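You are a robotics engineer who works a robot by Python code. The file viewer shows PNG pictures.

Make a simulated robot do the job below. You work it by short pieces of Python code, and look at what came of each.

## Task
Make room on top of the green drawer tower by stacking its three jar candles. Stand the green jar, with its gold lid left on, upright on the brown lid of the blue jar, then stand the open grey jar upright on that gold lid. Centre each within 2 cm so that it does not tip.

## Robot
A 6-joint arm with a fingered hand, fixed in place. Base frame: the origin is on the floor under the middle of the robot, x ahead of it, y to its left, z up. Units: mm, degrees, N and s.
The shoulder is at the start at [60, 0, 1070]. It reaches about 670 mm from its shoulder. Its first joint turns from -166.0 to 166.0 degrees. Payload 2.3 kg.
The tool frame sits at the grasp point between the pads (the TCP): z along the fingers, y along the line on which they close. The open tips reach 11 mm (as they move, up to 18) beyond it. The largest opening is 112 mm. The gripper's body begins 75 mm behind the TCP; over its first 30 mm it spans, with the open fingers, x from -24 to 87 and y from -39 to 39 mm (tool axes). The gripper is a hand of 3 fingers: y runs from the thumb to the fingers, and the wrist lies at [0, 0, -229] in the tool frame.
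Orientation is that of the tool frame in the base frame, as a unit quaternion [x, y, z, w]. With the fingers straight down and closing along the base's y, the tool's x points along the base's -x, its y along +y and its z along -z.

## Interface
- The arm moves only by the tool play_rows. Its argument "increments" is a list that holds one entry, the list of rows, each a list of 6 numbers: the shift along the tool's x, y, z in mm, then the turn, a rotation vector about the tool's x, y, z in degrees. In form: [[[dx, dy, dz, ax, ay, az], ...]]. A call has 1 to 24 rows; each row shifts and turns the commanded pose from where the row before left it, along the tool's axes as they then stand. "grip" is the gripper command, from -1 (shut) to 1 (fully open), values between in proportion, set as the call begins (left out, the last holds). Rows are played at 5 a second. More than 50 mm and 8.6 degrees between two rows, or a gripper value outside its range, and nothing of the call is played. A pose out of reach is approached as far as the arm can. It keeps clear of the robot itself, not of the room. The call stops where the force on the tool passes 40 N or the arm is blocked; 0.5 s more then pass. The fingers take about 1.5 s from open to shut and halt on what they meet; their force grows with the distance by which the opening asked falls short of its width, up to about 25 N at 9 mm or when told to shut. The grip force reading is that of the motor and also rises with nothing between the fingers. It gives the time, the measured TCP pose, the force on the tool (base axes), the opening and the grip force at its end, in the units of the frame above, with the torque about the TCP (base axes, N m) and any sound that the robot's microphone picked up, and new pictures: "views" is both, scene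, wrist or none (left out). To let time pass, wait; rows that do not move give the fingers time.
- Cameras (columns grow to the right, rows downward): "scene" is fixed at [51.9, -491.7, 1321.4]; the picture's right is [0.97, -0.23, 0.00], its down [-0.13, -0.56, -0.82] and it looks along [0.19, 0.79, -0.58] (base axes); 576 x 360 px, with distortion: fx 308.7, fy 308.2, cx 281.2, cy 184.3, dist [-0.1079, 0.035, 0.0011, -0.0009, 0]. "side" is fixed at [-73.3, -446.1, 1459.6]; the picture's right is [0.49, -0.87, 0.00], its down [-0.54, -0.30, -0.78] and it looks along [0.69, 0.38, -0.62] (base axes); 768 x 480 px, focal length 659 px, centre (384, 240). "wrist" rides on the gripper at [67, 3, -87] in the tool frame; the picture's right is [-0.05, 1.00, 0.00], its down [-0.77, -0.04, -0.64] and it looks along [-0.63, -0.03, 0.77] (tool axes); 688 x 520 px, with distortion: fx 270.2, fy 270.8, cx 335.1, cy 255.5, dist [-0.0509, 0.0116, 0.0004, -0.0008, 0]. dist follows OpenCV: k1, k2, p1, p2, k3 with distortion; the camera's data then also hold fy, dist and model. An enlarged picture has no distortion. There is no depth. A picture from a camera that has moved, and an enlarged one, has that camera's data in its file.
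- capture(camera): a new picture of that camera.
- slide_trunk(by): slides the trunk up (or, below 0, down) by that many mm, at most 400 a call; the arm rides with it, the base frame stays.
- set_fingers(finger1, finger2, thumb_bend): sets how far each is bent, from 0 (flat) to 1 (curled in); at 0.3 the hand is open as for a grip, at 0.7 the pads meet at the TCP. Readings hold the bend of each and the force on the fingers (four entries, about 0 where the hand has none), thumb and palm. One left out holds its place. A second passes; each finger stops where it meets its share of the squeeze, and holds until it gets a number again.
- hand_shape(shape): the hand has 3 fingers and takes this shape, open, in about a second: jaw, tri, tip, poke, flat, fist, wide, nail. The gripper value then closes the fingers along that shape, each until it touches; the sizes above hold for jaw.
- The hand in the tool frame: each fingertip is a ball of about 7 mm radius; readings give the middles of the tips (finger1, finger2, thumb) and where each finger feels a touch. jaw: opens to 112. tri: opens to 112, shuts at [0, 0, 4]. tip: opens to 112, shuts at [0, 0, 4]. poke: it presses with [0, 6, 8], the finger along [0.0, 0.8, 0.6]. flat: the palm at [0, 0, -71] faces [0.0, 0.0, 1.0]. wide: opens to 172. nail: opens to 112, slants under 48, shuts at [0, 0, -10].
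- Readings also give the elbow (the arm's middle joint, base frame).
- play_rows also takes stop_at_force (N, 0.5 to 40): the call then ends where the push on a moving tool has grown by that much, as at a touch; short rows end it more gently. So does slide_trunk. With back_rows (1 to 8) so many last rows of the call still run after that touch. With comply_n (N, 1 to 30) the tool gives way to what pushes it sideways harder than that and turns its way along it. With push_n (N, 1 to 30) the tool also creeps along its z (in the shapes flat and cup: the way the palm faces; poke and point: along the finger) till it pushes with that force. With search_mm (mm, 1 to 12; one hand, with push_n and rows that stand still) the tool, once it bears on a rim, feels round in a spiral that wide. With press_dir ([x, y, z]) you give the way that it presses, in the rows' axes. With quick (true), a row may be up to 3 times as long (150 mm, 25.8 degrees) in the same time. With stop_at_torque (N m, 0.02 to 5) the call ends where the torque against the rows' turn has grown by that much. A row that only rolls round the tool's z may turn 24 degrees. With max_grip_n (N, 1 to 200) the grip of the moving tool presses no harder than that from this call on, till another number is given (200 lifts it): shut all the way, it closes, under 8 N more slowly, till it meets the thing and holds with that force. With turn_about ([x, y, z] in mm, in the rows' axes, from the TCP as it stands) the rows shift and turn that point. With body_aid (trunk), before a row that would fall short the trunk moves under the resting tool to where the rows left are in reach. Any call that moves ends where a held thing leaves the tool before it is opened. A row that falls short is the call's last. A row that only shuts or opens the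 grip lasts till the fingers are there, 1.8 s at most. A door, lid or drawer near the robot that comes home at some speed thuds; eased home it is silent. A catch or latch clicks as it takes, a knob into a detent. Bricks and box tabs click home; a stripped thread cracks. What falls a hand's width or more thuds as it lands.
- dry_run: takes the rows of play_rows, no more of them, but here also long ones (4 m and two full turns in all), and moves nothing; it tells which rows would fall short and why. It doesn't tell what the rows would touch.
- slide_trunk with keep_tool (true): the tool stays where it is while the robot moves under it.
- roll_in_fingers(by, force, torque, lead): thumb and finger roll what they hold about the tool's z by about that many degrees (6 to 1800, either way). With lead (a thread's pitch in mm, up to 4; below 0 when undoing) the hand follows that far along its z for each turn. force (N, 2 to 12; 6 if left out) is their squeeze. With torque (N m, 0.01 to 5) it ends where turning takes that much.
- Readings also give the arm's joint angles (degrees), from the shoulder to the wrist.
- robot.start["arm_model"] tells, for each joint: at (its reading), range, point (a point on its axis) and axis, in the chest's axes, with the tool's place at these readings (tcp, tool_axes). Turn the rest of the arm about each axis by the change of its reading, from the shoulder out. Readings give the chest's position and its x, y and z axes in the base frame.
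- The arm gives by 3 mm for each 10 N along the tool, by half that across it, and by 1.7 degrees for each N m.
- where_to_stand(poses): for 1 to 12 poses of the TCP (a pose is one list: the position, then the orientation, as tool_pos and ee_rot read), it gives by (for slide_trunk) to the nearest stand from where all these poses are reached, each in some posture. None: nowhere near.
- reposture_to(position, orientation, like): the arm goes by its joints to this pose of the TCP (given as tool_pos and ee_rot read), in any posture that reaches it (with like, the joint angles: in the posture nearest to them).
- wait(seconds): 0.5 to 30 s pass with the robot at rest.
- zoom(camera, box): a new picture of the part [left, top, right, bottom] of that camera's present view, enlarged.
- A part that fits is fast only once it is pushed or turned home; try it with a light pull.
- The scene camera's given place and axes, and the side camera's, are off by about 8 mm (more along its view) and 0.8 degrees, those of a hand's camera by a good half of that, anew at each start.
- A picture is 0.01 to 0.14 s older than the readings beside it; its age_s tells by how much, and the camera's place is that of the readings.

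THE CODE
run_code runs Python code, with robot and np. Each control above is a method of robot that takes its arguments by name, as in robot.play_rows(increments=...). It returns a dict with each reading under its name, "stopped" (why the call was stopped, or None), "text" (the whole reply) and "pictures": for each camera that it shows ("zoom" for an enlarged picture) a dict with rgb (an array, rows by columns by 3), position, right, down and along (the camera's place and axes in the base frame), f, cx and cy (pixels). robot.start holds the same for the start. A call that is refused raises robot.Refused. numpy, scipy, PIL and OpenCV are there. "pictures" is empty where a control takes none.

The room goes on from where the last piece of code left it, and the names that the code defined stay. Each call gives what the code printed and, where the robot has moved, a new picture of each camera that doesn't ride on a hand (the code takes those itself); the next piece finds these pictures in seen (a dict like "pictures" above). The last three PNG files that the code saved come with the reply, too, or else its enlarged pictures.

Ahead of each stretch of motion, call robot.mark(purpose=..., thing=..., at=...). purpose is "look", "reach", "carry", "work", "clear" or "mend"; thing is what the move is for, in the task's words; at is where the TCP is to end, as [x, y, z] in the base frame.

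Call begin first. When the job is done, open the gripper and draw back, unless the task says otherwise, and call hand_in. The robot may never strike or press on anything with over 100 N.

Request:
begin()

```text
The code runs in /workdir/runs/start0.
clock: 0.0
tool_pos: [151.4, -246.3, 1081.4]
ee_rot: [0.0, 1.0, -0.001, 0.0]
wrist_force: [0.5, 0.2, 0.0]
moment: [0.03, 0.01, -0.01]
width: 112.0
finger_force: 0.2
shape: jaw
bend: [0.3, 0.3, 0.3]
finger forces: [0.0, 0.0, 0.0, 0.0, 0.0, 0.0]
fingertips: [[9.6, 61.8, 5.5], [-9.9, 62.0, 5.3], [0.4, -63.5, 3.9]]
joint angles: [69.4, 5.2, 0.0, 89.0, -32.5, 103.7, 168.1]
elbow: [80.4, -47.5, 1297.9]
trunk travel left (down, up): [-425.0, 165.0]
chest position: [-1.6, 0.8, 1069.6]
chest axes: [[1.0, -0.0004, 0.001], [0.0004, 1.0, -0.0005], [-0.001, 0.0005, 1.0]]
at 0 s; pictures: scene, side
```

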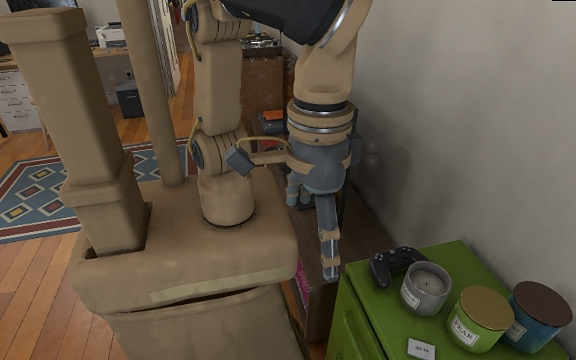

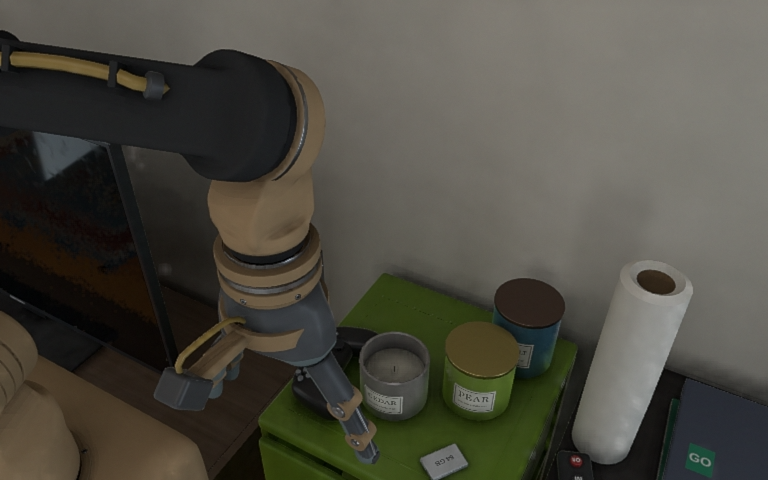

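```python
import numpy as np, cv2
from PIL import Image
print(robot.start.keys())
for k,v in robot.start['pictures'].items():
    print(k,{a:b for a,b in v.items() if a!='rgb'})
print(robot.start['arm_model'])
print(robot.start['text'])
z1=robot.zoom(camera='side',box=[340,260,600,455])
z2=robot.zoom(camera='scene',box=[380,240,576,360])
for z,n in((z1,'z1'),(z2,'z2')):
    p=z['pictures']['zoom']; print({a:b for a,b in p.items() if a!='rgb'},p['rgb'].shape)
    Image.fromarray(p['rgb']).save(n+'.png')
w=robot.capture(camera='wrist'); p=w['pictures']['wrist']; print({a:b for a,b in p.items() if a!='rgb'}); Image.fromarray(p['rgb']).save('w0.png')
```

```text
dict_keys(['stopped', 'text', 'clock', 'tool_pos', 'ee_rot', 'wrist_force', 'moment', 'width', 'finger_force', 'shape', 'bend', 'finger forces', 'fingertips', 'joint angles', 'elbow', 'trunk travel left (down, up)', 'chest position', 'chest axes', 'pictures', 'arm_model'])
scene {'position': array([  51.9, -491.7, 1321.4]), 'right': array([ 0.9732, -0.23  ,  0.    ]), 'down': array([-0.1332, -0.5637, -0.8152]), 'along': array([ 0.1875,  0.7933, -0.5792]), 'f': 308.7, 'cx': 281.2, 'cy': 184.3, 'fy': 308.2, 'dist': array([-0.1079,  0.035 ,  0.0011, -0.0009,  0.    ]), 'model': 'radial', 'age_s': 0.052}
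wrist {'position': array([  84. , -242. , 1167.8]), 'right': array([4.830e-02, 9.989e-01, 4.000e-04]), 'down': array([ 0.7701, -0.0375,  0.6368]), 'along': array([ 0.6361, -0.0305, -0.771 ]), 'f': 270.2, 'cx': 335.1, 'cy': 255.5, 'fy': 270.8, 'dist': array([-0.0509,  0.0116,  0.0004, -0.0008,  0.    ]), 'model': 'radial', 'age_s': 0.045}
side {'position': array([ -73.3, -446.1, 1459.6]), 'right': array([ 0.4858, -0.8741,  0.    ]), 'down': array([-0.5424, -0.3015, -0.7842]), 'along': array([ 0.6854,  0.3809, -0.6205]), 'f': 659.4, 'cx': 384.0, 'cy': 240.0, 'age_s': 0.094}
{'at': [69.45, 5.18, 0.0, 89.01, -32.46, 103.66, 168.11], 'range': [[-164.0, 164.0], [-84.0, 118.0], [0.0, 0.0], [2.0, 147.0], [-164.0, 164.0], [-164.0, 164.0], [-172.0, 172.0]], 'point': [[61.0, -0.4, -141.2], [61.1, -0.5, 0.0], [63.4, -6.4, 68.4], [79.1, -48.0, 225.2], [103.5, -113.1, 250.1], [153.8, -247.2, 239.5], [153.8, -247.2, 169.5]], 'axis': [[-0.001, 0.0005, -1.0], [0.9363, 0.3511, -0.0008], [0.0, 0.0, 0.0], [0.9363, 0.3511, -0.0008], [0.3501, -0.9338, -0.0739], [0.8468, -0.1785, -0.5011], [-0.001, 0.0005, -1.0]], 'slides': [False, False, False, False, False, False, False], 'tcp': [153.6, -247.1, 10.7], 'tool_axes': [[-1.0, 0.0005, 0.001], [0.0005, 1.0, 0.0005], [-0.001, 0.0005, -1.0]]}
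clock: 0.0
tool_pos: [151.4, -246.3, 1081.4]
ee_rot: [0.0, 1.0, -0.001, 0.0]
wrist_force: [0.5, 0.2, 0.0]
moment: [0.03, 0.01, -0.01]
width: 112.0
finger_force: 0.2
shape: jaw
bend: [0.3, 0.3, 0.3]
finger forces: [0.0, 0.0, 0.0, 0.0, 0.0, 0.0]
fingertips: [[9.6, 61.8, 5.5], [-9.9, 62.0, 5.3], [0.4, -63.5, 3.9]]
joint angles: [69.4, 5.2, 0.0, 89.0, -32.5, 103.7, 168.1]
elbow: [80.4, -47.5, 1297.9]
trunk travel left (down, up): [-425.0, 165.0]
chest position: [-1.6, 0.8, 1069.6]
chest axes: [[1.0, -0.0004, 0.001], [0.0004, 1.0, -0.0005], [-0.001, 0.0005, 1.0]]
{'position': array([ -73.3, -446.1, 1459.6]), 'right': array([ 0.4858, -0.8741,  0.    ]), 'down': array([-0.5424, -0.3015, -0.7842]), 'along': array([ 0.6854,  0.3809, -0.6205]), 'f': 1623.1, 'cx': 172.3, 'cy': -49.2, 'age_s': 0.094} (480, 768, 3)
{'position': array([  51.9, -491.7, 1321.4]), 'right': array([ 0.9732, -0.23  ,  0.    ]), 'down': array([-0.1332, -0.5637, -0.8152]), 'along': array([ 0.1875,  0.7933, -0.5792]), 'f': 801.5, 'cx': -260.6, 'cy': -142.9, 'age_s': 0.052} (358, 576, 3)
{'position': array([  84. , -242. , 1167.8]), 'right': array([4.830e-02, 9.989e-01, 4.000e-04]), 'down': array([ 0.7701, -0.0375,  0.6368]), 'along': array([ 0.6361, -0.0305, -0.771 ]), 'f': 270.2, 'cx': 335.1, 'cy': 255.5, 'fy': 270.8, 'dist': array([-0.0509,  0.0116,  0.0004, -0.0008,  0.    ]), 'model': 'radial', 'age_s': 0.045}
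at 0 s; pictures: z1.png, z2.png, w0.png
```

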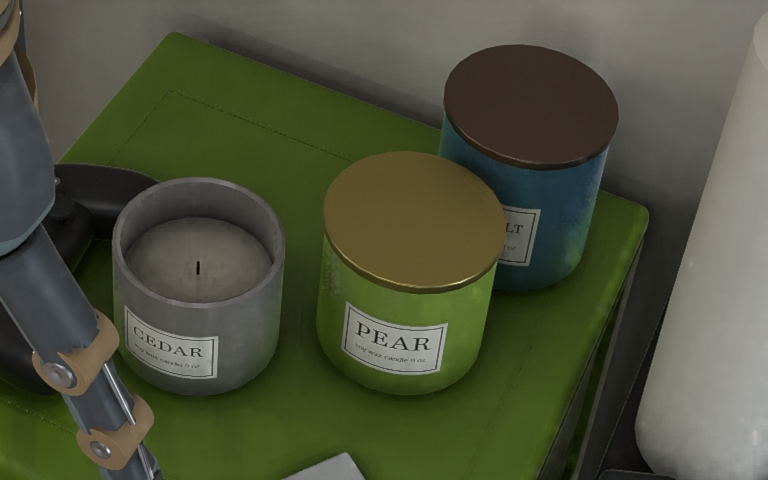

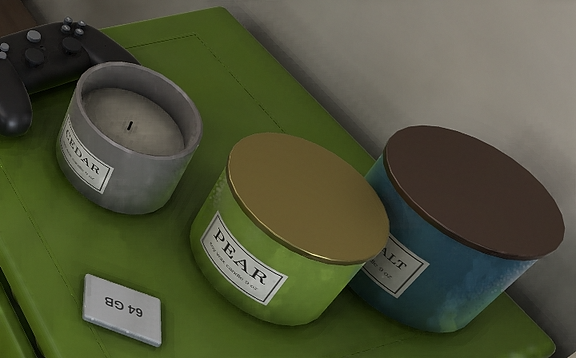

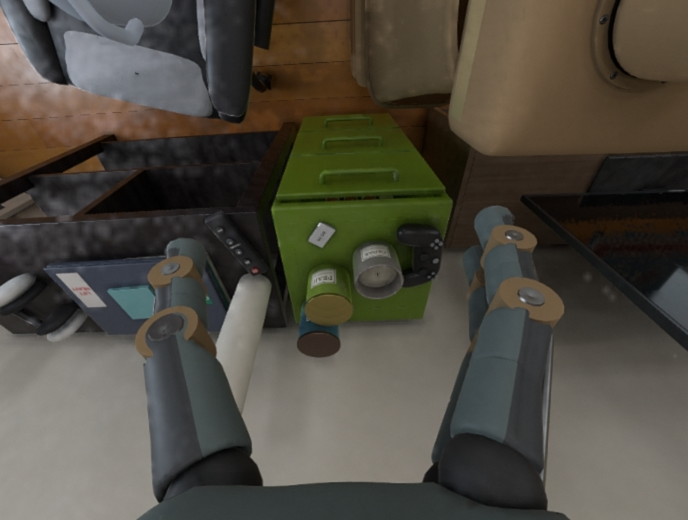

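```python
P={}
def zz(cam,box,name):
    z=robot.zoom(camera=cam,box=box); p=z['pictures']['zoom']; P[name]=p
    Image.fromarray(p['rgb']).save(name+'.png'); print(name,{a:b for a,b in p.items() if a!='rgb'},p['rgb'].shape); return p
zz('wrist',[280,225,440,365],'w1')
zz('side',[430,270,590,430],'s1')
zz('scene',[436,270,576,360],'c1')
```

```text
w1 {'position': array([  84. , -242. , 1167.8]), 'right': array([4.830e-02, 9.989e-01, 4.000e-04]), 'down': array([ 0.7701, -0.0375,  0.6368]), 'along': array([ 0.6361, -0.0305, -0.771 ]), 'f': 984.3, 'cx': 250.8, 'cy': 111.8, 'age_s': 0.045} (516, 688, 3)
s1 {'position': array([ -73.3, -446.1, 1459.6]), 'right': array([ 0.4858, -0.8741,  0.    ]), 'down': array([-0.5424, -0.3015, -0.7842]), 'along': array([ 0.6854,  0.3809, -0.6205]), 'f': 1978.2, 'cx': 6.0, 'cy': -90.0, 'age_s': 0.094} (480, 768, 3)
c1 {'position': array([  51.9, -491.7, 1321.4]), 'right': array([ 0.9732, -0.23  ,  0.    ]), 'down': array([-0.1332, -0.5637, -0.8152]), 'along': array([ 0.1875,  0.7933, -0.5792]), 'f': 1076.8, 'cx': -553.6, 'cy': -309.7, 'age_s': 0.052} (358, 576, 3)
at 0 s; pictures: w1.png, s1.png, c1.png
```

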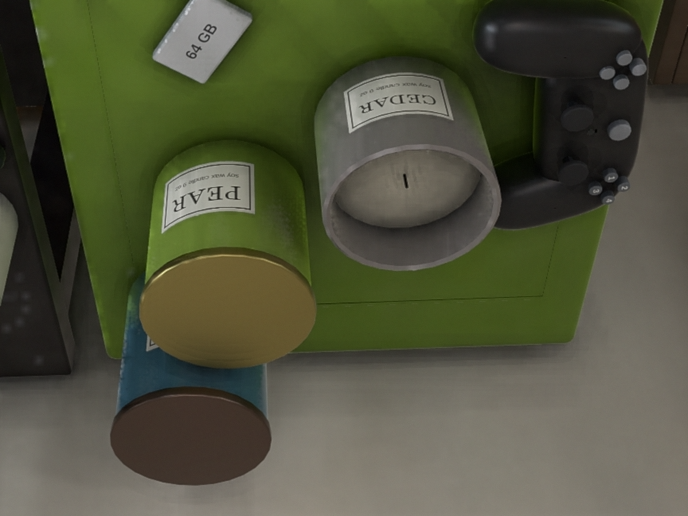

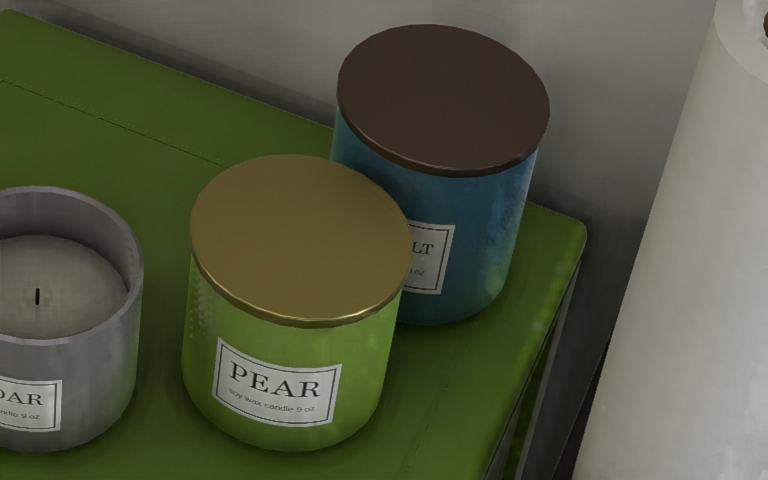

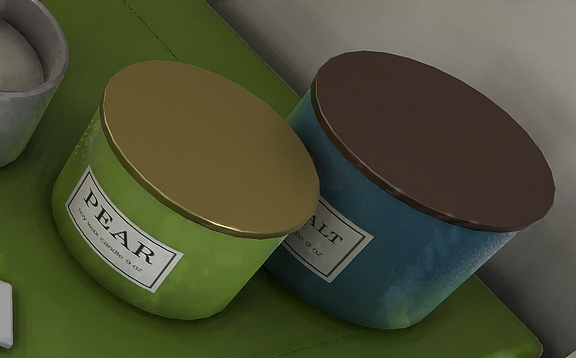

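```python
P['z1']=z1['pictures']['zoom'];P['z2']=z2['pictures']['zoom']
from scipy.optimize import least_squares
def ray(p,u,v):
    d=p['right']*(u-p['cx'])/p['f']+p['down']*(v-p['cy'])/p['f']+p['along']
    return np.array(p['position'],float),d/np.linalg.norm(d)
def proj(p,X):
    X=np.atleast_2d(X)-p['position']; z=X@p['along']
    return np.c_[p['cx']+p['f']*(X@p['right'])/z,p['cy']+p['f']*(X@p['down'])/z]
def tri(obs):
    A=np.zeros((3,3));b=np.zeros(3)
    for n,u,v in obs:
        o,d=ray(P[n],u,v);M=np.eye(3)-np.outer(d,d);A+=M;b+=M@o
    X=np.linalg.solve(A,b)
    return X,[np.round(proj(P[n],X)[0]-[u,v],1) for n,u,v in obs]
def onz(n,u,v,z):
    o,d=ray(P[n],u,v);return o+d*(z-o[2])/d[2]
print('wick top',tri([('z1',198,262),('z2',131,121),('w1',406,187)]))
print('wick base',tri([('z1',198,274),('z2',129,130),('w1',404,174)]))
print('gold',tri([('s1',301,236),('c1',211,146),('w1',228,311)]))
print('brown',tri([('s1',443,97),('c1',435,137),('w1',191,439)]))
print('corner BR',tri([('s1',587,226),('w1',108,358)]))
print('corner BL',tri([('z1',174,32),('w1',574,342),('z2',222,7)]))
print('pear label TL',tri([('s1',217,339),('c1',88,164),('w1',254,214)]))
print('pear label TR',tri([('s1',341,365),('c1',183,254),('w1',162,233)]))
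print('pear label BR',tri([('s1',331,423),('c1',155,293),('w1',167,182)]))
print('pear label BL',tri([('s1',213,395),('c1',66,208),('w1',252,164)]))
print('cedar label TR',tri([('z1',218,336),('z2',112,168),('w1',348,133)]))
print('cedar label BR',tri([('z1',217,378),('z2',102,194),('w1',344,91)]))
```

```text
wick top (array([ 438.9107046 , -180.05203463,  794.99080155]), [array([ 4.9, -5. ]), array([-0.3, -4.9]), array([ -3.4, -10.5])])
wick base (array([ 441.69371496, -179.21494334,  781.98384954]), [array([ 5.6, -4.9]), array([-0.5, -5.1]), array([ -3. , -10.6])])
gold (array([ 497.88522268, -276.52165076,  823.99431011]), [array([ 5.6, -6.2]), array([-1.2, -9.5]), array([ -4.4, -11.2])])
brown (array([ 592.69427729, -304.53580123,  840.73502961]), [array([ 4.9, -7. ]), array([-3.6, -9.9]), array([ -5. , -10.6])])
corner BR (array([ 640.87038013, -370.55849696,  747.6285915 ]), [array([ -2.2, -10.7]), array([-3.9, -6.5])])
corner BL (array([656.05225429, -44.82236074, 733.6546752 ]), [array([ 3.5, -3.7]), array([-4.3, -7.5]), array([-1.4, -4.4])])
pear label TL (array([ 450.21476413, -260.20051473,  798.25895915]), [array([ 5.3, -8.3]), array([-0.1, -7.7]), array([ -4.4, -12.2])])
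pear label TR (array([ 464.05182742, -310.54174094,  796.46596657]), [array([ 4.2, -8.4]), array([ 0.6, -8.1]), array([ -4.5, -12.1])])
pear label BR (array([ 466.14102952, -310.27454651,  755.15127846]), [array([ 5.3, -8.7]), array([-0.5, -6.7]), array([ -3.4, -10.7])])
pear label BL (array([ 452.8156972 , -260.80948375,  756.67436391]), [array([ 6.5, -6. ]), array([ 0.4, -8.6]), array([ -3.2, -11.3])])
cedar label TR (array([ 404.46860962, -210.12701427,  789.56490463]), [array([ 4.6, -5. ]), array([ 0.8, -5.2]), array([ -3.3, -11.8])])
cedar label BR (array([ 407.53853127, -209.02752899,  751.69895202]), [array([ 5.1, -6.2]), array([ 0.3, -4.2]), array([ -2.6, -11.1])])
at 0 s; pictures: none, as the robot has not moved
```

```python
zz('side',[140,280,420,480],'s2')
zz('scene',[220,140,400,300],'c2')
zz('side',[480,220,768,480],'s3')
```

```text
s2 {'position': array([ -73.3, -446.1, 1459.6]), 'right': array([ 0.4858, -0.8741,  0.    ]), 'down': array([-0.5424, -0.3015, -0.7842]), 'along': array([ 0.6854,  0.3809, -0.6205]), 'f': 1582.5, 'cx': 633.6, 'cy': -96.0, 'age_s': 0.094} (480, 768, 3)
c2 {'position': array([  51.9, -491.7, 1321.4]), 'right': array([ 0.9732, -0.23  ,  0.    ]), 'down': array([-0.1332, -0.5637, -0.8152]), 'along': array([ 0.1875,  0.7933, -0.5792]), 'f': 671.8, 'cx': 222.3, 'cy': 98.5, 'age_s': 0.052} (358, 576, 3)
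s3 {'position': array([ -73.3, -446.1, 1459.6]), 'right': array([ 0.4858, -0.8741,  0.    ]), 'down': array([-0.5424, -0.3015, -0.7842]), 'along': array([ 0.6854,  0.3809, -0.6205]), 'f': 1217.3, 'cx': 59.1, 'cy': 36.9, 'age_s': 0.094} (480, 768, 3)
at 0 s; pictures: s2.png, c2.png, s3.png
```

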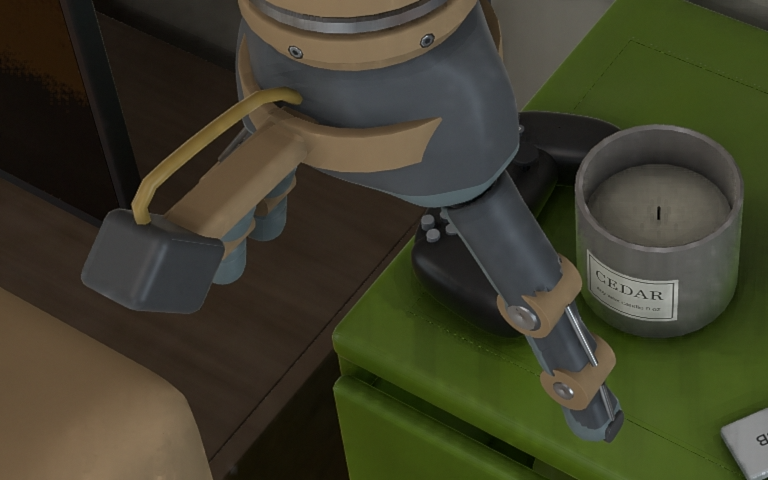

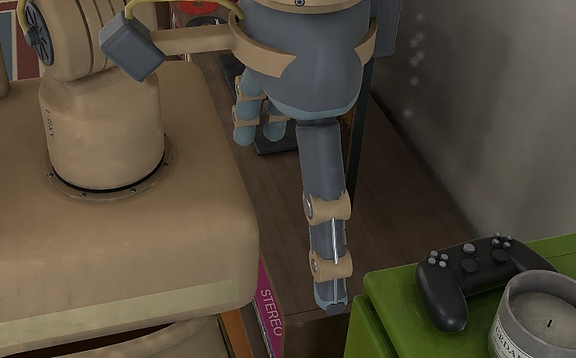

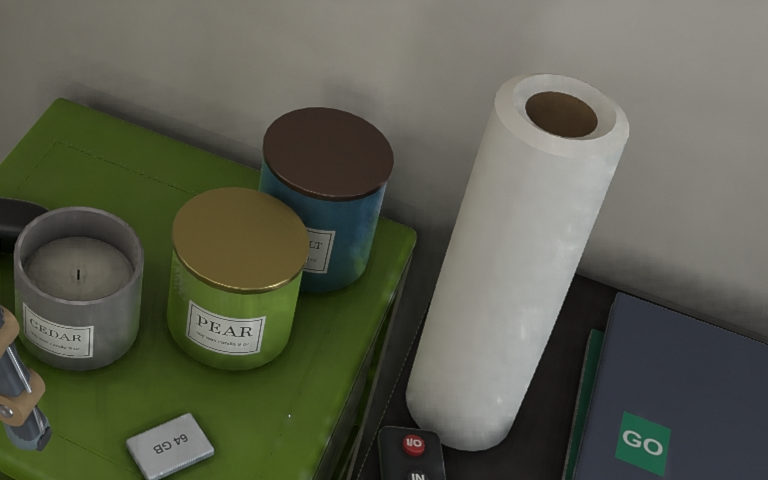

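```python
from scipy.spatial.transform import Rotation as Rot
S=robot.start
R0=Rot.from_quat(S['ee_rot']); T0=np.array(S['tool_pos'])
tips=T0+R0.apply(np.array(S['fingertips']))
print(tips)
for n in('s2','c2'): print(n,proj(P[n],tips))
def show(n,box,scale,fn,pts=None,grid=20):
    im=P[n]['rgb'][box[1]:box[3],box[0]:box[2]]
    im=np.clip((im/255.)**0.7*255,0,255).astype(np.uint8)
    im=cv2.resize(im,None,fx=scale,fy=scale,interpolation=cv2.INTER_CUBIC)
    if pts is not None:
        for u,v in pts: cv2.circle(im,(int(round((u-box[0]+.5)*scale-.5)),int(round((v-box[1]+.5)*scale-.5))),2,(255,0,0),-1)
    Image.fromarray(im).save(fn)
def circ(c,r,n=48):
    a=np.linspace(0,2*np.pi,n,endpoint=False); return np.c_[c[0]+r*np.cos(a),c[1]+r*np.sin(a),np.full(n,c[2])]
zz('wrist',[130,190,260,400],'wt'); zz('wrist',[430,190,580,400],'wf')
show('s2',[150,150,700,480],2,'a.png',proj(P['s2'],tips))
show('c2',[200,80,400,340],3,'b.png',proj(P['c2'],tips))
p=zz('wrist',[180,90,480,380],'w2')
```

```text
[[ 141.8        -184.51112359 1075.77641112]
 [ 161.3        -184.31072399 1075.97601072]
 [ 151.         -309.80767299 1077.62700767]]
s2 [[228.67551939 247.9242622 ]
 [269.00589478 204.47535533]
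 [597.24922739 393.02050038]]
c2 [[250.38056927 123.67542409]
 [281.41065868 118.69829192]
 [342.95076773 281.85694061]]
wt {'position': array([  84. , -242. , 1167.8]), 'right': array([4.830e-02, 9.989e-01, 4.000e-04]), 'down': array([ 0.7701, -0.0375,  0.6368]), 'along': array([ 0.6361, -0.0305, -0.771 ]), 'f': 643.2, 'cx': 686.6, 'cy': 160.2, 'age_s': 0.045} (516, 688, 3)
wf {'position': array([  84. , -242. , 1167.8]), 'right': array([4.830e-02, 9.989e-01, 4.000e-04]), 'down': array([ 0.7701, -0.0375,  0.6368]), 'along': array([ 0.6361, -0.0305, -0.771 ]), 'f': 636.1, 'cx': -71.2, 'cy': 160.4, 'age_s': 0.045} (516, 688, 3)
w2 {'position': array([  84. , -242. , 1167.8]), 'right': array([4.830e-02, 9.989e-01, 4.000e-04]), 'down': array([ 0.7701, -0.0375,  0.6368]), 'along': array([ 0.6361, -0.0305, -0.771 ]), 'f': 468.1, 'cx': 352.7, 'cy': 295.5, 'age_s': 0.045} (516, 688, 3)
at 0 s; pictures: a.png, b.png, w2.png
```

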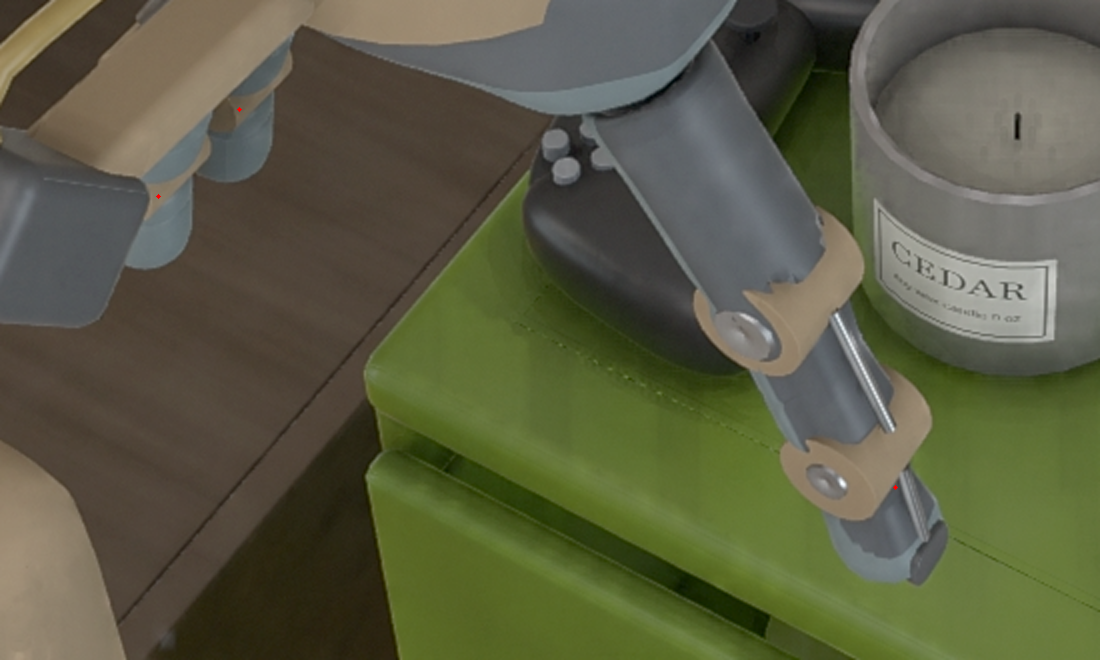

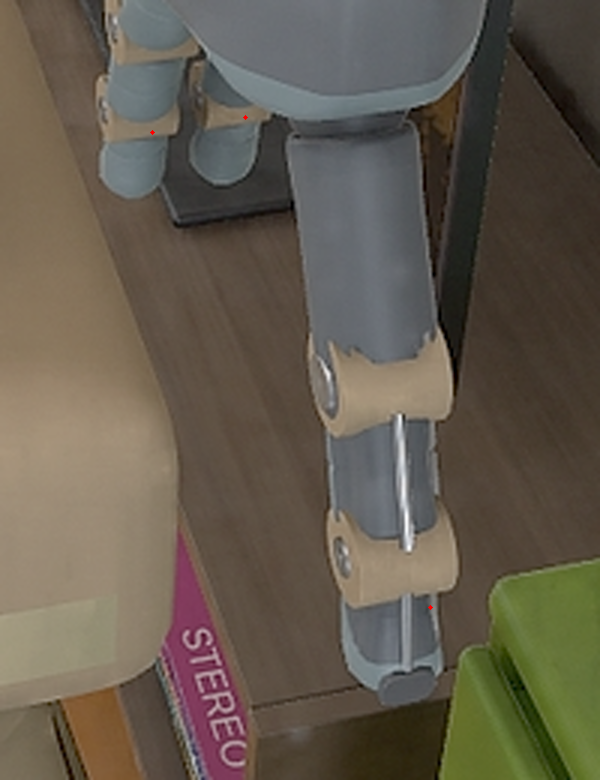

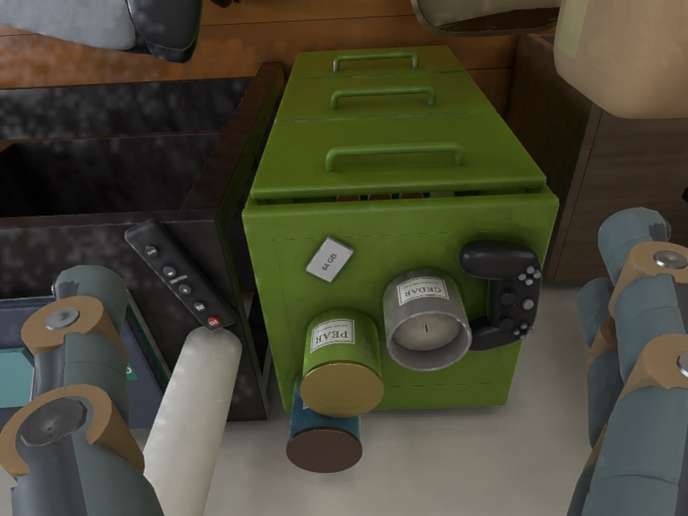

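```python
camof={'z1':'side','s1':'side','s2':'side','s3':'side','z2':'scene','c1':'scene','c2':'scene','w1':'wrist','w2':'wrist','wt':'wrist','wf':'wrist'}
toolR={n:R0 for n in('w1','w2','wt','wf')}
cams=['side','scene','wrist']
def corr(n,cp):
    p=P[n]; i=cams.index(camof[n]); e=cp[6*i:6*i+6]
    B=np.array([p['right'],p['down'],p['along']]).T
    B2=B@Rot.from_rotvec(np.radians(e[3:])).as_matrix()
    return dict(position=p['position']+B@e[:3],right=B2[:,0],down=B2[:,1],along=B2[:,2],f=p['f'],cx=p['cx'],cy=p['cy'])
known=[('s2',tips[0],229,269,3),('s2',tips[1],268.5,225,3),('s2',tips[2],590,417.5,4),('c2',tips[0],244,136,1.5),('c2',tips[1],274,131.5,1.5),('c2',tips[2],331,296.5,2.5)]
feats={
'wt':[('z1',198,262),('z2',131,121),('w1',406,187)],
'wb':[('z1',198,274),('z2',129,130),('w1',404,174)],
'pTL':[('s1',217,339),('c1',88,164),('w1',254,214)],
'pTR':[('s1',341,365),('c1',183,254),('w1',162,233)],
'pBR':[('s1',331,423),('c1',155,293),('w1',167,182)],
'pBL':[('s1',213,395),('c1',66,208),('w1',252,164)],
'cTR':[('z1',218,336),('z2',112,168),('w1',348,133)],
'cBR':[('z1',217,378),('z2',102,194),('w1',344,91)],
'cTL':[('z1',125,307),('z2',68,116),('w1',453,121)],
'BL':[('z1',174,32),('w1',574,342),('z2',222,7)],
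'FL':[('s2',334,334),('c2',354,276),('w2',557,199)],
}
rims={
'gold':{'s1':[(191,225),(205,187),(240,163),(290,154),(340,163),(385,191),(408,228),(395,291),(360,313),(315,320),(260,309),(215,279),(196,250)],
        'c1':[(105,95),(118,70),(150,60),(200,67),(250,92),(295,134),(318,180),(308,216),(270,232),(220,225),(160,190),(118,142)],
        'w1':[(140,312),(152,343),(190,363),(228,368),(275,360),(305,340),(316,310),(300,277),(265,259),(228,254),(185,261),(153,282)]},
'brown':{'s1':[(337,90),(350,53),(385,30),(430,24),(480,35),(525,63),(548,100),(520,158),(460,171),(400,158),(355,127)],
        'c1':[(316,80),(330,58),(365,51),(420,61),(480,92),(530,137),(554,183),(543,215),(500,225),(450,216),(380,178),(330,125)],
        'w1':[(110,438),(122,464),(155,481),(192,485),(235,478),(262,461),(271,437),(258,411),(225,396),(190,393),(150,399),(122,416)]},
'grey':{'z1':[(112,240),(122,208),(150,186),(195,177),(240,186),(272,210),(285,245),(275,280),(245,302),(205,309),(160,301),(125,275)],
        'z2':[(76,90),(85,70),(110,62),(150,69),(185,92),(202,125),(194,152),(165,161),(125,151),(90,124)],
        'w1':[(321,210),(331,240),(360,262),(405,271),(455,261),(488,237),(501,203),(488,170),(455,149),(415,144),(370,153),(335,178)]}}
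fk=list(feats); rk=list(rims)
def rimres(p,pts,c,r):
    q=proj(p,circ(c,r,360)); out=[]
    cen=q.mean(0)
    for u,v in pts:
        d=np.hypot(q[:,0]-u,q[:,1]-v); i=d.argmin(); t=q[(i+1)%360]-q[i-1]; nn=np.array([t[1],-t[0]]);nn/=np.linalg.norm(nn)
        out.append((np.array([u,v])-q[i])@nn)
    return np.array(out)
def resid(x):
    cp=x[:18]; F=x[18:18+3*len(fk)].reshape(-1,3); C=x[18+3*len(fk):].reshape(-1,4)
    pc={n:corr(n,cp) for n in camof}
    r=[cp/np.array([5,5,8,.5,.5,.5]*2+[3,3,4,.3,.3,.3])]
    for n,X,u,v,s in known: r.append((proj(pc[n],X)[0]-[u,v])/s)
    for k,X in zip(fk,F):
        for n,u,v in feats[k]: r.append((proj(pc[n],X)[0]-[u,v])/(2.5 if k in('BL','FL') else 1.2))
    for k,c in zip(rk,C):
        for n,pts in rims[k].items(): r.append(rimres(pc[n],pts,c[:3],c[3])/1.5)
    return np.concatenate(r)
x0=np.r_[np.zeros(18),np.concatenate([tri(feats[k])[0] for k in fk]),[498,-277,824,46,593,-305,841,46,440,-180,815,45]]
sol=least_squares(resid,x0,loss='soft_l1',diff_step=None,x_scale=1.0)
x=sol.x; CP=x[:18]
np.set_printoptions(precision=1,suppress=True,linewidth=150)
print(np.round(CP.reshape(3,6),2).tolist()); 
for k,X in zip(fk,x[18:18+3*len(fk)].reshape(-1,3)): print(k,X)
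JC=dict(zip(rk,x[18+3*len(fk):].reshape(-1,4))); print(JC)
print(np.sqrt(np.mean(sol.fun**2)), sol.fun[18:30])
cov=np.linalg.inv(sol.jac.T@sol.jac); print(np.sqrt(np.diag(cov))[-12:])
```

```text
[[-3.89, -7.67, -3.42, 0.05, 0.45, -0.56], [3.71, -9.06, -7.76, -0.13, -0.0, 0.03], [0.7, 0.11, 2.59, 0.3, 0.2, -0.03]]
wt [ 456.5 -173.4  781.3]
wb [ 459.2 -172.6  768.1]
pTL [ 468.8 -256.2  784.3]
pTR [ 483.5 -308.4  782.3]
pBR [ 485.7 -308.2  739.5]
pBL [ 471.3 -256.9  741.8]
cTR [ 419.6 -205.   777.5]
cBR [ 422.6 -204.2  738.5]
cTL [ 416.7 -150.4  772.2]
BL [692.  -27.8 707.8]
FL [317.1 -47.  743.3]
{'gold': array([ 515.8, -272.6,  815.6,   48.6]), 'brown': array([ 617. , -300.9,  829.5,   49. ]), 'grey': array([ 457.9, -172.9,  797.6,   47.2])}
0.635522349538395 [-0.6 -0.1 -0.4  0.   1.   0.1 -0.1  0.3  0.2 -0.   0.4 -0.6]
[6.7 2.8 6.7 0.7 8.8 3.  7.1 0.8 6.  3.5 6.9 0.7]
at 0 s; pictures: none, as the robot has not moved
```

```python
zz('wrist',[295,205,395,280],'w3');camof['w3']='wrist'
zz('side',[380,400,500,480],'s4');camof['s4']='side'
zz('wrist',[370,205,470,330],'w4');camof['w4']='wrist'
```

```text
w3 {'position': array([  84. , -242. , 1167.8]), 'right': array([0., 1., 0.]), 'down': array([ 0.8, -0. ,  0.6]), 'along': array([ 0.6, -0. , -0.8]), 'f': 1851.7, 'cx': 275.5, 'cy': 347.6, 'age_s': 0.045} (516, 688, 3)
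s4 {'position': array([ -73.3, -446.1, 1459.6]), 'right': array([ 0.5, -0.9,  0. ]), 'down': array([-0.5, -0.3, -0.8]), 'along': array([ 0.7,  0.4, -0.6]), 'f': 3956.4, 'cx': 48.0, 'cy': -960.0, 'age_s': 0.094} (480, 768, 3)
w4 {'position': array([  84. , -242. , 1167.8]), 'right': array([0., 1., 0.]), 'down': array([ 0.8, -0. ,  0.6]), 'along': array([ 0.6, -0. , -0.8]), 'f': 1100.1, 'cx': -6.6, 'cy': 208.4, 'age_s': 0.045} (516, 688, 3)
at 0 s; pictures: w3.png, s4.png, w4.png
```

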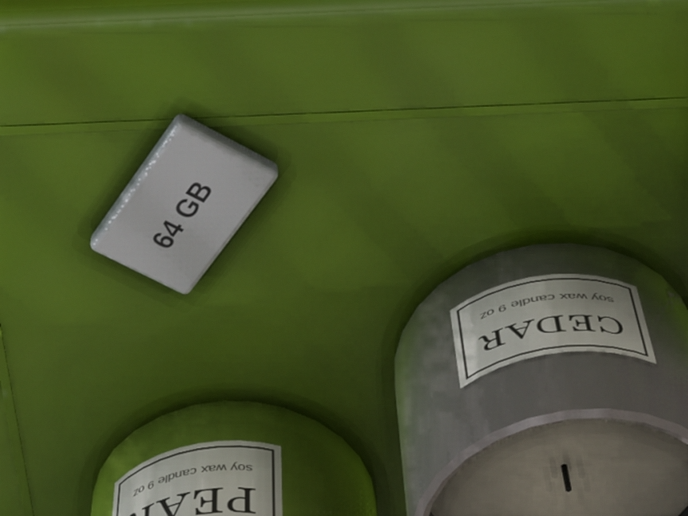

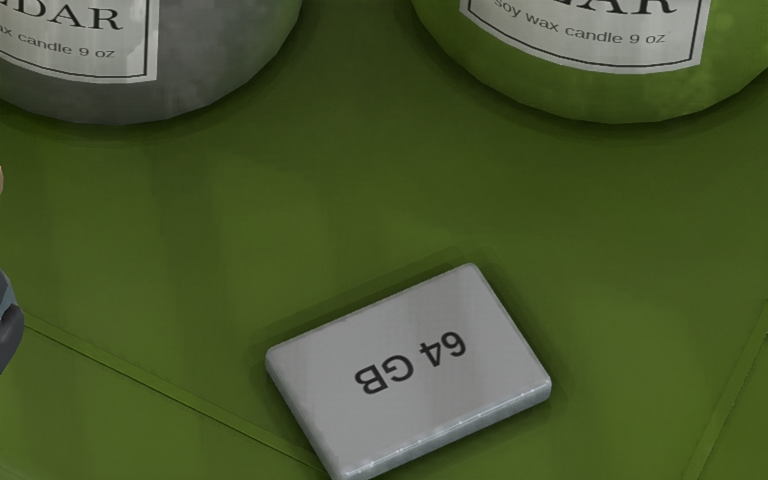

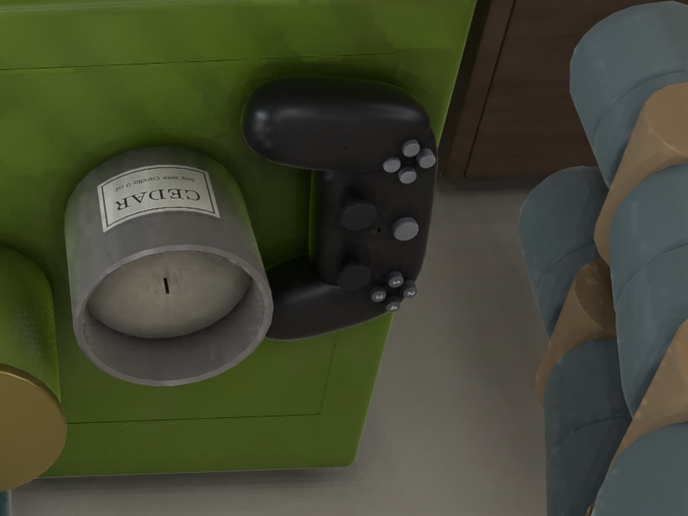

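```python
feats.pop('BL',None);feats.pop('FL',None)
feats.update({
'cardA':[('s4',473,264),('w3',186,293),('z2',160,299)],
'cardB':[('s4',266,354),('w3',277,173),('z2',86,275)],
'txt':[('s4',410,363),('w3',182,214),('z2',122,305)],
'dash':[('z1',172,91),('w4',320,414),('z2',194,34)],
'dashF':[('w4',398,53),('s2',408,311)],
'btn':[('w4',406,229),('z2',34,36),('c2',470,248)],
})
fk=list(feats)
# jar bases (outline of the lower edge; rounded so radius is a bit smaller)
bases={'gold':{'s1':[(190,395),(215,425),(255,446),(300,452),(345,437),(375,405)],'c1':[(58,222),(85,270),(130,305),(180,320),(215,313)],'w1':[(165,167),(195,147),(235,139),(270,146),(295,165)]},
'grey':{'z1':[(128,360),(155,384),(200,395),(245,385),(270,360)],'z2':[(62,170),(85,197),(130,213),(160,205)],'w1':[(325,90),(350,67),(395,56),(440,66),(465,88)]},
'brown':{'s1':[(405,322),(440,325),(478,312),(500,287)],'c1':[(285,290),(330,318),(375,330),(410,324)]}}
def resid(x):
    cp=x[:18]; F=x[18:18+3*len(fk)].reshape(-1,3); C=x[18+3*len(fk):-3].reshape(-1,4); zt,zb,dr=x[-3:]
    pc={n:corr(n,cp) for n in camof}
    r=[cp/np.array([5,5,8,.5,.5,.5]*2+[3,3,4,.3,.3,.3])]
    for n,X,u,v,s in known: r.append((proj(pc[n],X)[0]-[u,v])/s)
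    for k,X in zip(fk,F):
        for n,u,v in feats[k]: r.append((proj(pc[n],X)[0]-[u,v])/(max(1,P[n]['f']/1200)*(2 if k in('dashF','txt','cardA','cardB') else 1.2)))
    Fd=dict(zip(fk,F))
    r.append([(Fd['dash'][2]-zt)/.5,(Fd['dashF'][2]-zt)/.5,(zb-zt-3)/2,(dr-2)/1.5,(Fd['cardA'][2]-Fd['cardB'][2])/.5,(Fd['cardA'][2]-Fd['txt'][2])/.5,
      (Fd['pTL'][2]-Fd['pTR'][2])/.5,(Fd['pBL'][2]-Fd['pBR'][2])/.5,(Fd['cTL'][2]-Fd['cTR'][2])/.5])
    for a,b in(('pTL','pBL'),('pTR','pBR'),('cTR','cBR')): r.append((Fd[a]-Fd[b])[:2]/.7)
    for k,c in zip(rk,C):
        for n,pts in rims[k].items(): r.append(rimres(pc[n],pts,c[:3],c[3])/1.5)
        for n,pts in bases[k].items(): r.append(rimres(pc[n],pts,[c[0],c[1],zb],c[3]-dr-(0 if k=='grey' else 1.2))/2.5)
    return np.concatenate(r)
x0=np.r_[CP,np.concatenate([tri(feats[k])[0] for k in fk]),np.concatenate([JC[k] for k in rk]),722,725,2]
sol=least_squares(resid,x0,loss='soft_l1')
x=sol.x; CP=x[:18]
print(np.round(CP.reshape(3,6),2).tolist()); 
for k,X in zip(fk,x[18:18+3*len(fk)].reshape(-1,3)): print(k,X)
JC=dict(zip(rk,x[18+3*len(fk):-3].reshape(-1,4))); print(JC,x[-3:])
print(np.sqrt(np.mean(sol.fun**2)), sol.fun[18:30])
cov=np.linalg.inv(sol.jac.T@sol.jac); print(np.sqrt(np.diag(cov))[-15:])
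PC={n:corr(n,CP) for n in camof}
def tric(obs):
    A=np.zeros((3,3));b=np.zeros(3)
    for n,u,v in obs:
        o,d=ray(PC[n],u,v);M=np.eye(3)-np.outer(d,d);A+=M;b+=M@o
    return np.linalg.solve(A,b)
def onzc(n,u,v,z):
    o,d=ray(PC[n],u,v);return o+d*(z-o[2])/d[2]
zt=x[-3]
print('corners',onzc('w2',557,199,zt),onzc('w2',244,211,zt),onzc('w1',574,342,zt),onzc('w1',108,358,zt))
print('towel base',onzc('w2',213,328,zt-10),onzc('s3',462,450,zt-10))
for z in(950,980,1010): print('towel top',onzc('s3',562,114,z))
print('ctrl',[onzc('w4',u,v,zt+25) for u,v in((243,125),(270,280),(275,340),(435,160),(300,170),(300,78))])
# finger joints
for nm,o in (('thumb mid',[('s2',523,318),('c2',308,207)]),('thumb dist',[('s2',563,391),('c2',314,266)])):
    print(nm,R0.inv().apply(tric(o)-T0))
```

```text
[[-2.48, -7.98, -2.84, -0.01, 0.31, -0.43], [5.01, -9.14, -7.02, -0.17, -0.19, 0.03], [0.85, -0.83, 0.96, 0.29, 0.23, 0.11]]
wt [ 454.7 -173.1  782.2]
wb [ 457.5 -172.3  768.8]
pTL [ 468.5 -255.5  783.6]
pTR [ 481.4 -307.8  783.5]
pBR [ 481.7 -307.9  742.8]
pBL [ 468.9 -256.5  742.8]
cTR [ 419.9 -204.   775.8]
cBR [ 420.  -203.9  740.4]
cTL [ 413.7 -150.7  775.8]
cardA [ 420.  -281.8  728. ]
cardB [ 378.2 -252.9  728. ]
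txt [ 390.9 -280.2  728.1]
dash [624.1 -61.7 719.8]
dashF [364.1 -61.1 719.8]
btn [443.7 -53.  755.1]
{'gold': array([ 513.1, -272.3,  816.9,   48.4]), 'brown': array([ 612.4, -300.7,  831.9,   48.7]), 'grey': array([ 456.3, -172.7,  798.2,   47.1])} [719.8 722.4   1.6]
0.5998529695964374 [-0.6  0.  -0.4  0.2  0.9  0.1 -0.   0.2  0.4 -0.2  0.3 -0.5]
[6.  2.6 5.9 0.7 7.4 2.8 5.9 0.7 5.3 3.2 6.1 0.7 7.6 7.2 0.6]
corners [328.3 -34.3 719.8] [ 326.  -367.3  719.8] [676.7 -32.  719.8] [ 677.4 -372.4  719.8]
towel base [ 503.5 -445.4  709.8] [ 499.1 -457.8  709.8]
towel top [ 591.7 -446.1  950. ]
towel top [ 553.2 -445.9  980. ]
towel top [ 514.8 -445.7 1010. ]
ctrl [array([ 384.2, -136.7,  744.8]), array([ 484.3, -113. ,  744.8]), array([ 529.8, -105.2,  744.8]), array([409.4, -42.7, 744.8]), array([ 412.2, -106.7,  744.8]), array([ 359.5, -113.4,  744.8])]
thumb mid [  9.3 -47.4 -40. ]
thumb dist [  8.2 -58.5 -13.7]
at 0 s; pictures: none, as the robot has not moved
```

```python
AM=S['arm_model']; q0=np.array(AM['at']); AX=np.array(AM['axis']); PT=np.array(AM['point']); RG=np.array(AM['range'])
CH=np.array(S['chest position']); CA=np.array(S['chest axes']).T
def fk_(q,dz=0,full=False):
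    R=np.eye(3); t=np.zeros(3); pts=[]
    for i in range(7):
        pts.append(R@PT[i]+t)
        if i==2: continue
        Ri=Rot.from_rotvec(np.radians(q[i]-q0[i])*AX[i]/np.linalg.norm(AX[i])).as_matrix()
        t=t+R@(PT[i]-Ri@PT[i]); R=R@Ri
    p=CA@(R@np.array(AM['tcp'])+t)+CH+[0,0,dz]; M=CA@R@np.array(AM['tool_axes']).T
    if full: return p,Rot.from_matrix(M),[CA@a+CH+[0,0,dz] for a in pts]
    return p,Rot.from_matrix(M)
print(fk_(q0)[0],fk_(q0)[1].as_quat())
idx=[0,1,3,4,5,6]
def ik(p,R,qi,dz=0):
    def f(v):
        q=np.zeros(7);q[idx]=v; a,b=fk_(q,dz); return np.r_[a-p,200*(b*R.inv()).as_rotvec()]
    s=least_squares(f,np.array(qi,float)[idx],method='lm'); q=np.zeros(7);q[idx]=s.x; return q,np.linalg.norm(s.fun)
def ori(az,pitch):
    a,b=np.radians([az,pitch]); z=np.array([np.cos(a)*np.cos(b),np.sin(a)*np.cos(b),-np.sin(b)])
    xx=np.array([np.cos(a)*np.sin(b),np.sin(a)*np.sin(b),np.cos(b)]); return Rot.from_matrix(np.c_[xx,np.cross(z,xx),z])
def allik(p,R,dz=0):
    out=[]
    for j5 in(-120,-40,40,120):
        for j6 in(-50,50):
            q,e=ik(p,R,[30,60,0,60,j5,j6,-j5],dz); q=(q+180)%360-180
            if e<.5 and q[3]>0 and not any(np.abs(q-o).max()<1 for o in out): out.append(q)
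    return out
for pitch in(10,20,30):
    print('pitch',pitch)
    for nm,p,az in(('pickG',[505,-267,775],-31),('placeG',[604,-296,890],-29),('pickY',[448,-169,775],-24),('placeY',[604,-296,990],-29),('overY',[604,-296,1010],-29)):
        print(nm,allik(np.array(p,float),ori(az,pitch)))
```

```text
[ 151.9 -246.4 1080.6] [0. 1. 0. 0.]
pitch 10
pickG [array([ 30.9,  95.9,   0. ,  73.2,  23.5, -81.8, 113.4]), array([  30.9,   95.9,    0. ,   73.2,  156.7,   81.7, -113.4])]
placeG [array([ 28.3,  83.3,   0. ,  54.6,  12.6, -44.1, 100.7]), array([  28.3,   83.3,    0. ,   54.6,  169.7,   44.1, -102.2])]
pickY [array([  23. ,   93.4,    0. ,  102.3,   40.6, -117.8,  129.9]), array([  23. ,   93.4,    0. ,  102.3,  141.4,  117.8, -129.4])]
placeY [array([ 28.3,  62.7,   0. ,  69.1,  10.8, -36.9,  98.5]), array([  28.3,   62.7,    0. ,   69.1,  171.9,   36.9, -100.5])]
overY [array([ 28.3,  59.4,   0. ,  70. ,  10.1, -34. ,  97.6]), array([ 28.3,  59.4,   0. ,  70. , 172.8,  34. , -99.8])]
pitch 20
pickG [array([ 30.9,  86.6,   0. ,  81.1,  18.6, -67.8, 108.5]), array([  30.9,   86.6,    0. ,   81.1,  161.6,   67.7, -108.6])]
placeG [array([ 28.3,  77.4,   0. ,  55.6,   8.4, -26.6,  95.5]), array([ 28.3,  77.4,   0. ,  55.5, 175. ,  26.6, -98.1])]
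pickY [array([  23.1,   83.6,    0. ,  110.4,   32.2, -101.2,  121.6]), array([  23. ,   83.6,    0. ,  110.4,  149.6,  101.2, -121.1])]
placeY [array([ 28.3,  59.5,   0. ,  64.1,   6.7, -15.7,  91.5]), array([ 28.3,  59.5,   0. ,  64.1, 178.9,  15.7, -96.5])]
overY [array([ 28.3,  56.8,   0. ,  63.9,   6.6, -12.3,  89.9]), array([  28.3,   56.8,    0. ,   63.9, -179.5,   12.3,  -96.4])]
pitch 30
pickG [array([ 30.9,  79.4,   0. ,  83.5,  13.2, -49.9, 103.1]), array([  30.9,   79.4,    0. ,   83.5,  167. ,   49.9, -103.1])]
placeG [array([28.3, 75.9,  0. , 47.8,  9.9, -4.3, 82.6]), array([  28.3,   75.9,    0. ,   47.7, -171.8,    4.2, -100. ])]
pickY [array([ 23.1,  74.3,   0. , 114.6,  24.1, -81.5, 113.5]), array([  23.1,   74.3,    0. ,  114.5,  157.5,   81.5, -113.2])]
placeY [array([28.3, 60.8,  0. , 51. , -6.3,  9.5, 91.9]), array([ 28.3,  60.9,   0. ,  50.9, 178.3,  -9.5, -83.2])]
overY [array([28.3, 59. ,  0. , 49.1, -6.2, 13.7, 89.6]), array([  28.3,   59. ,    0. ,   49.1, -179.4,  -13.7,  -83.4])]
at 0 s; pictures: none, as the robot has not moved
```

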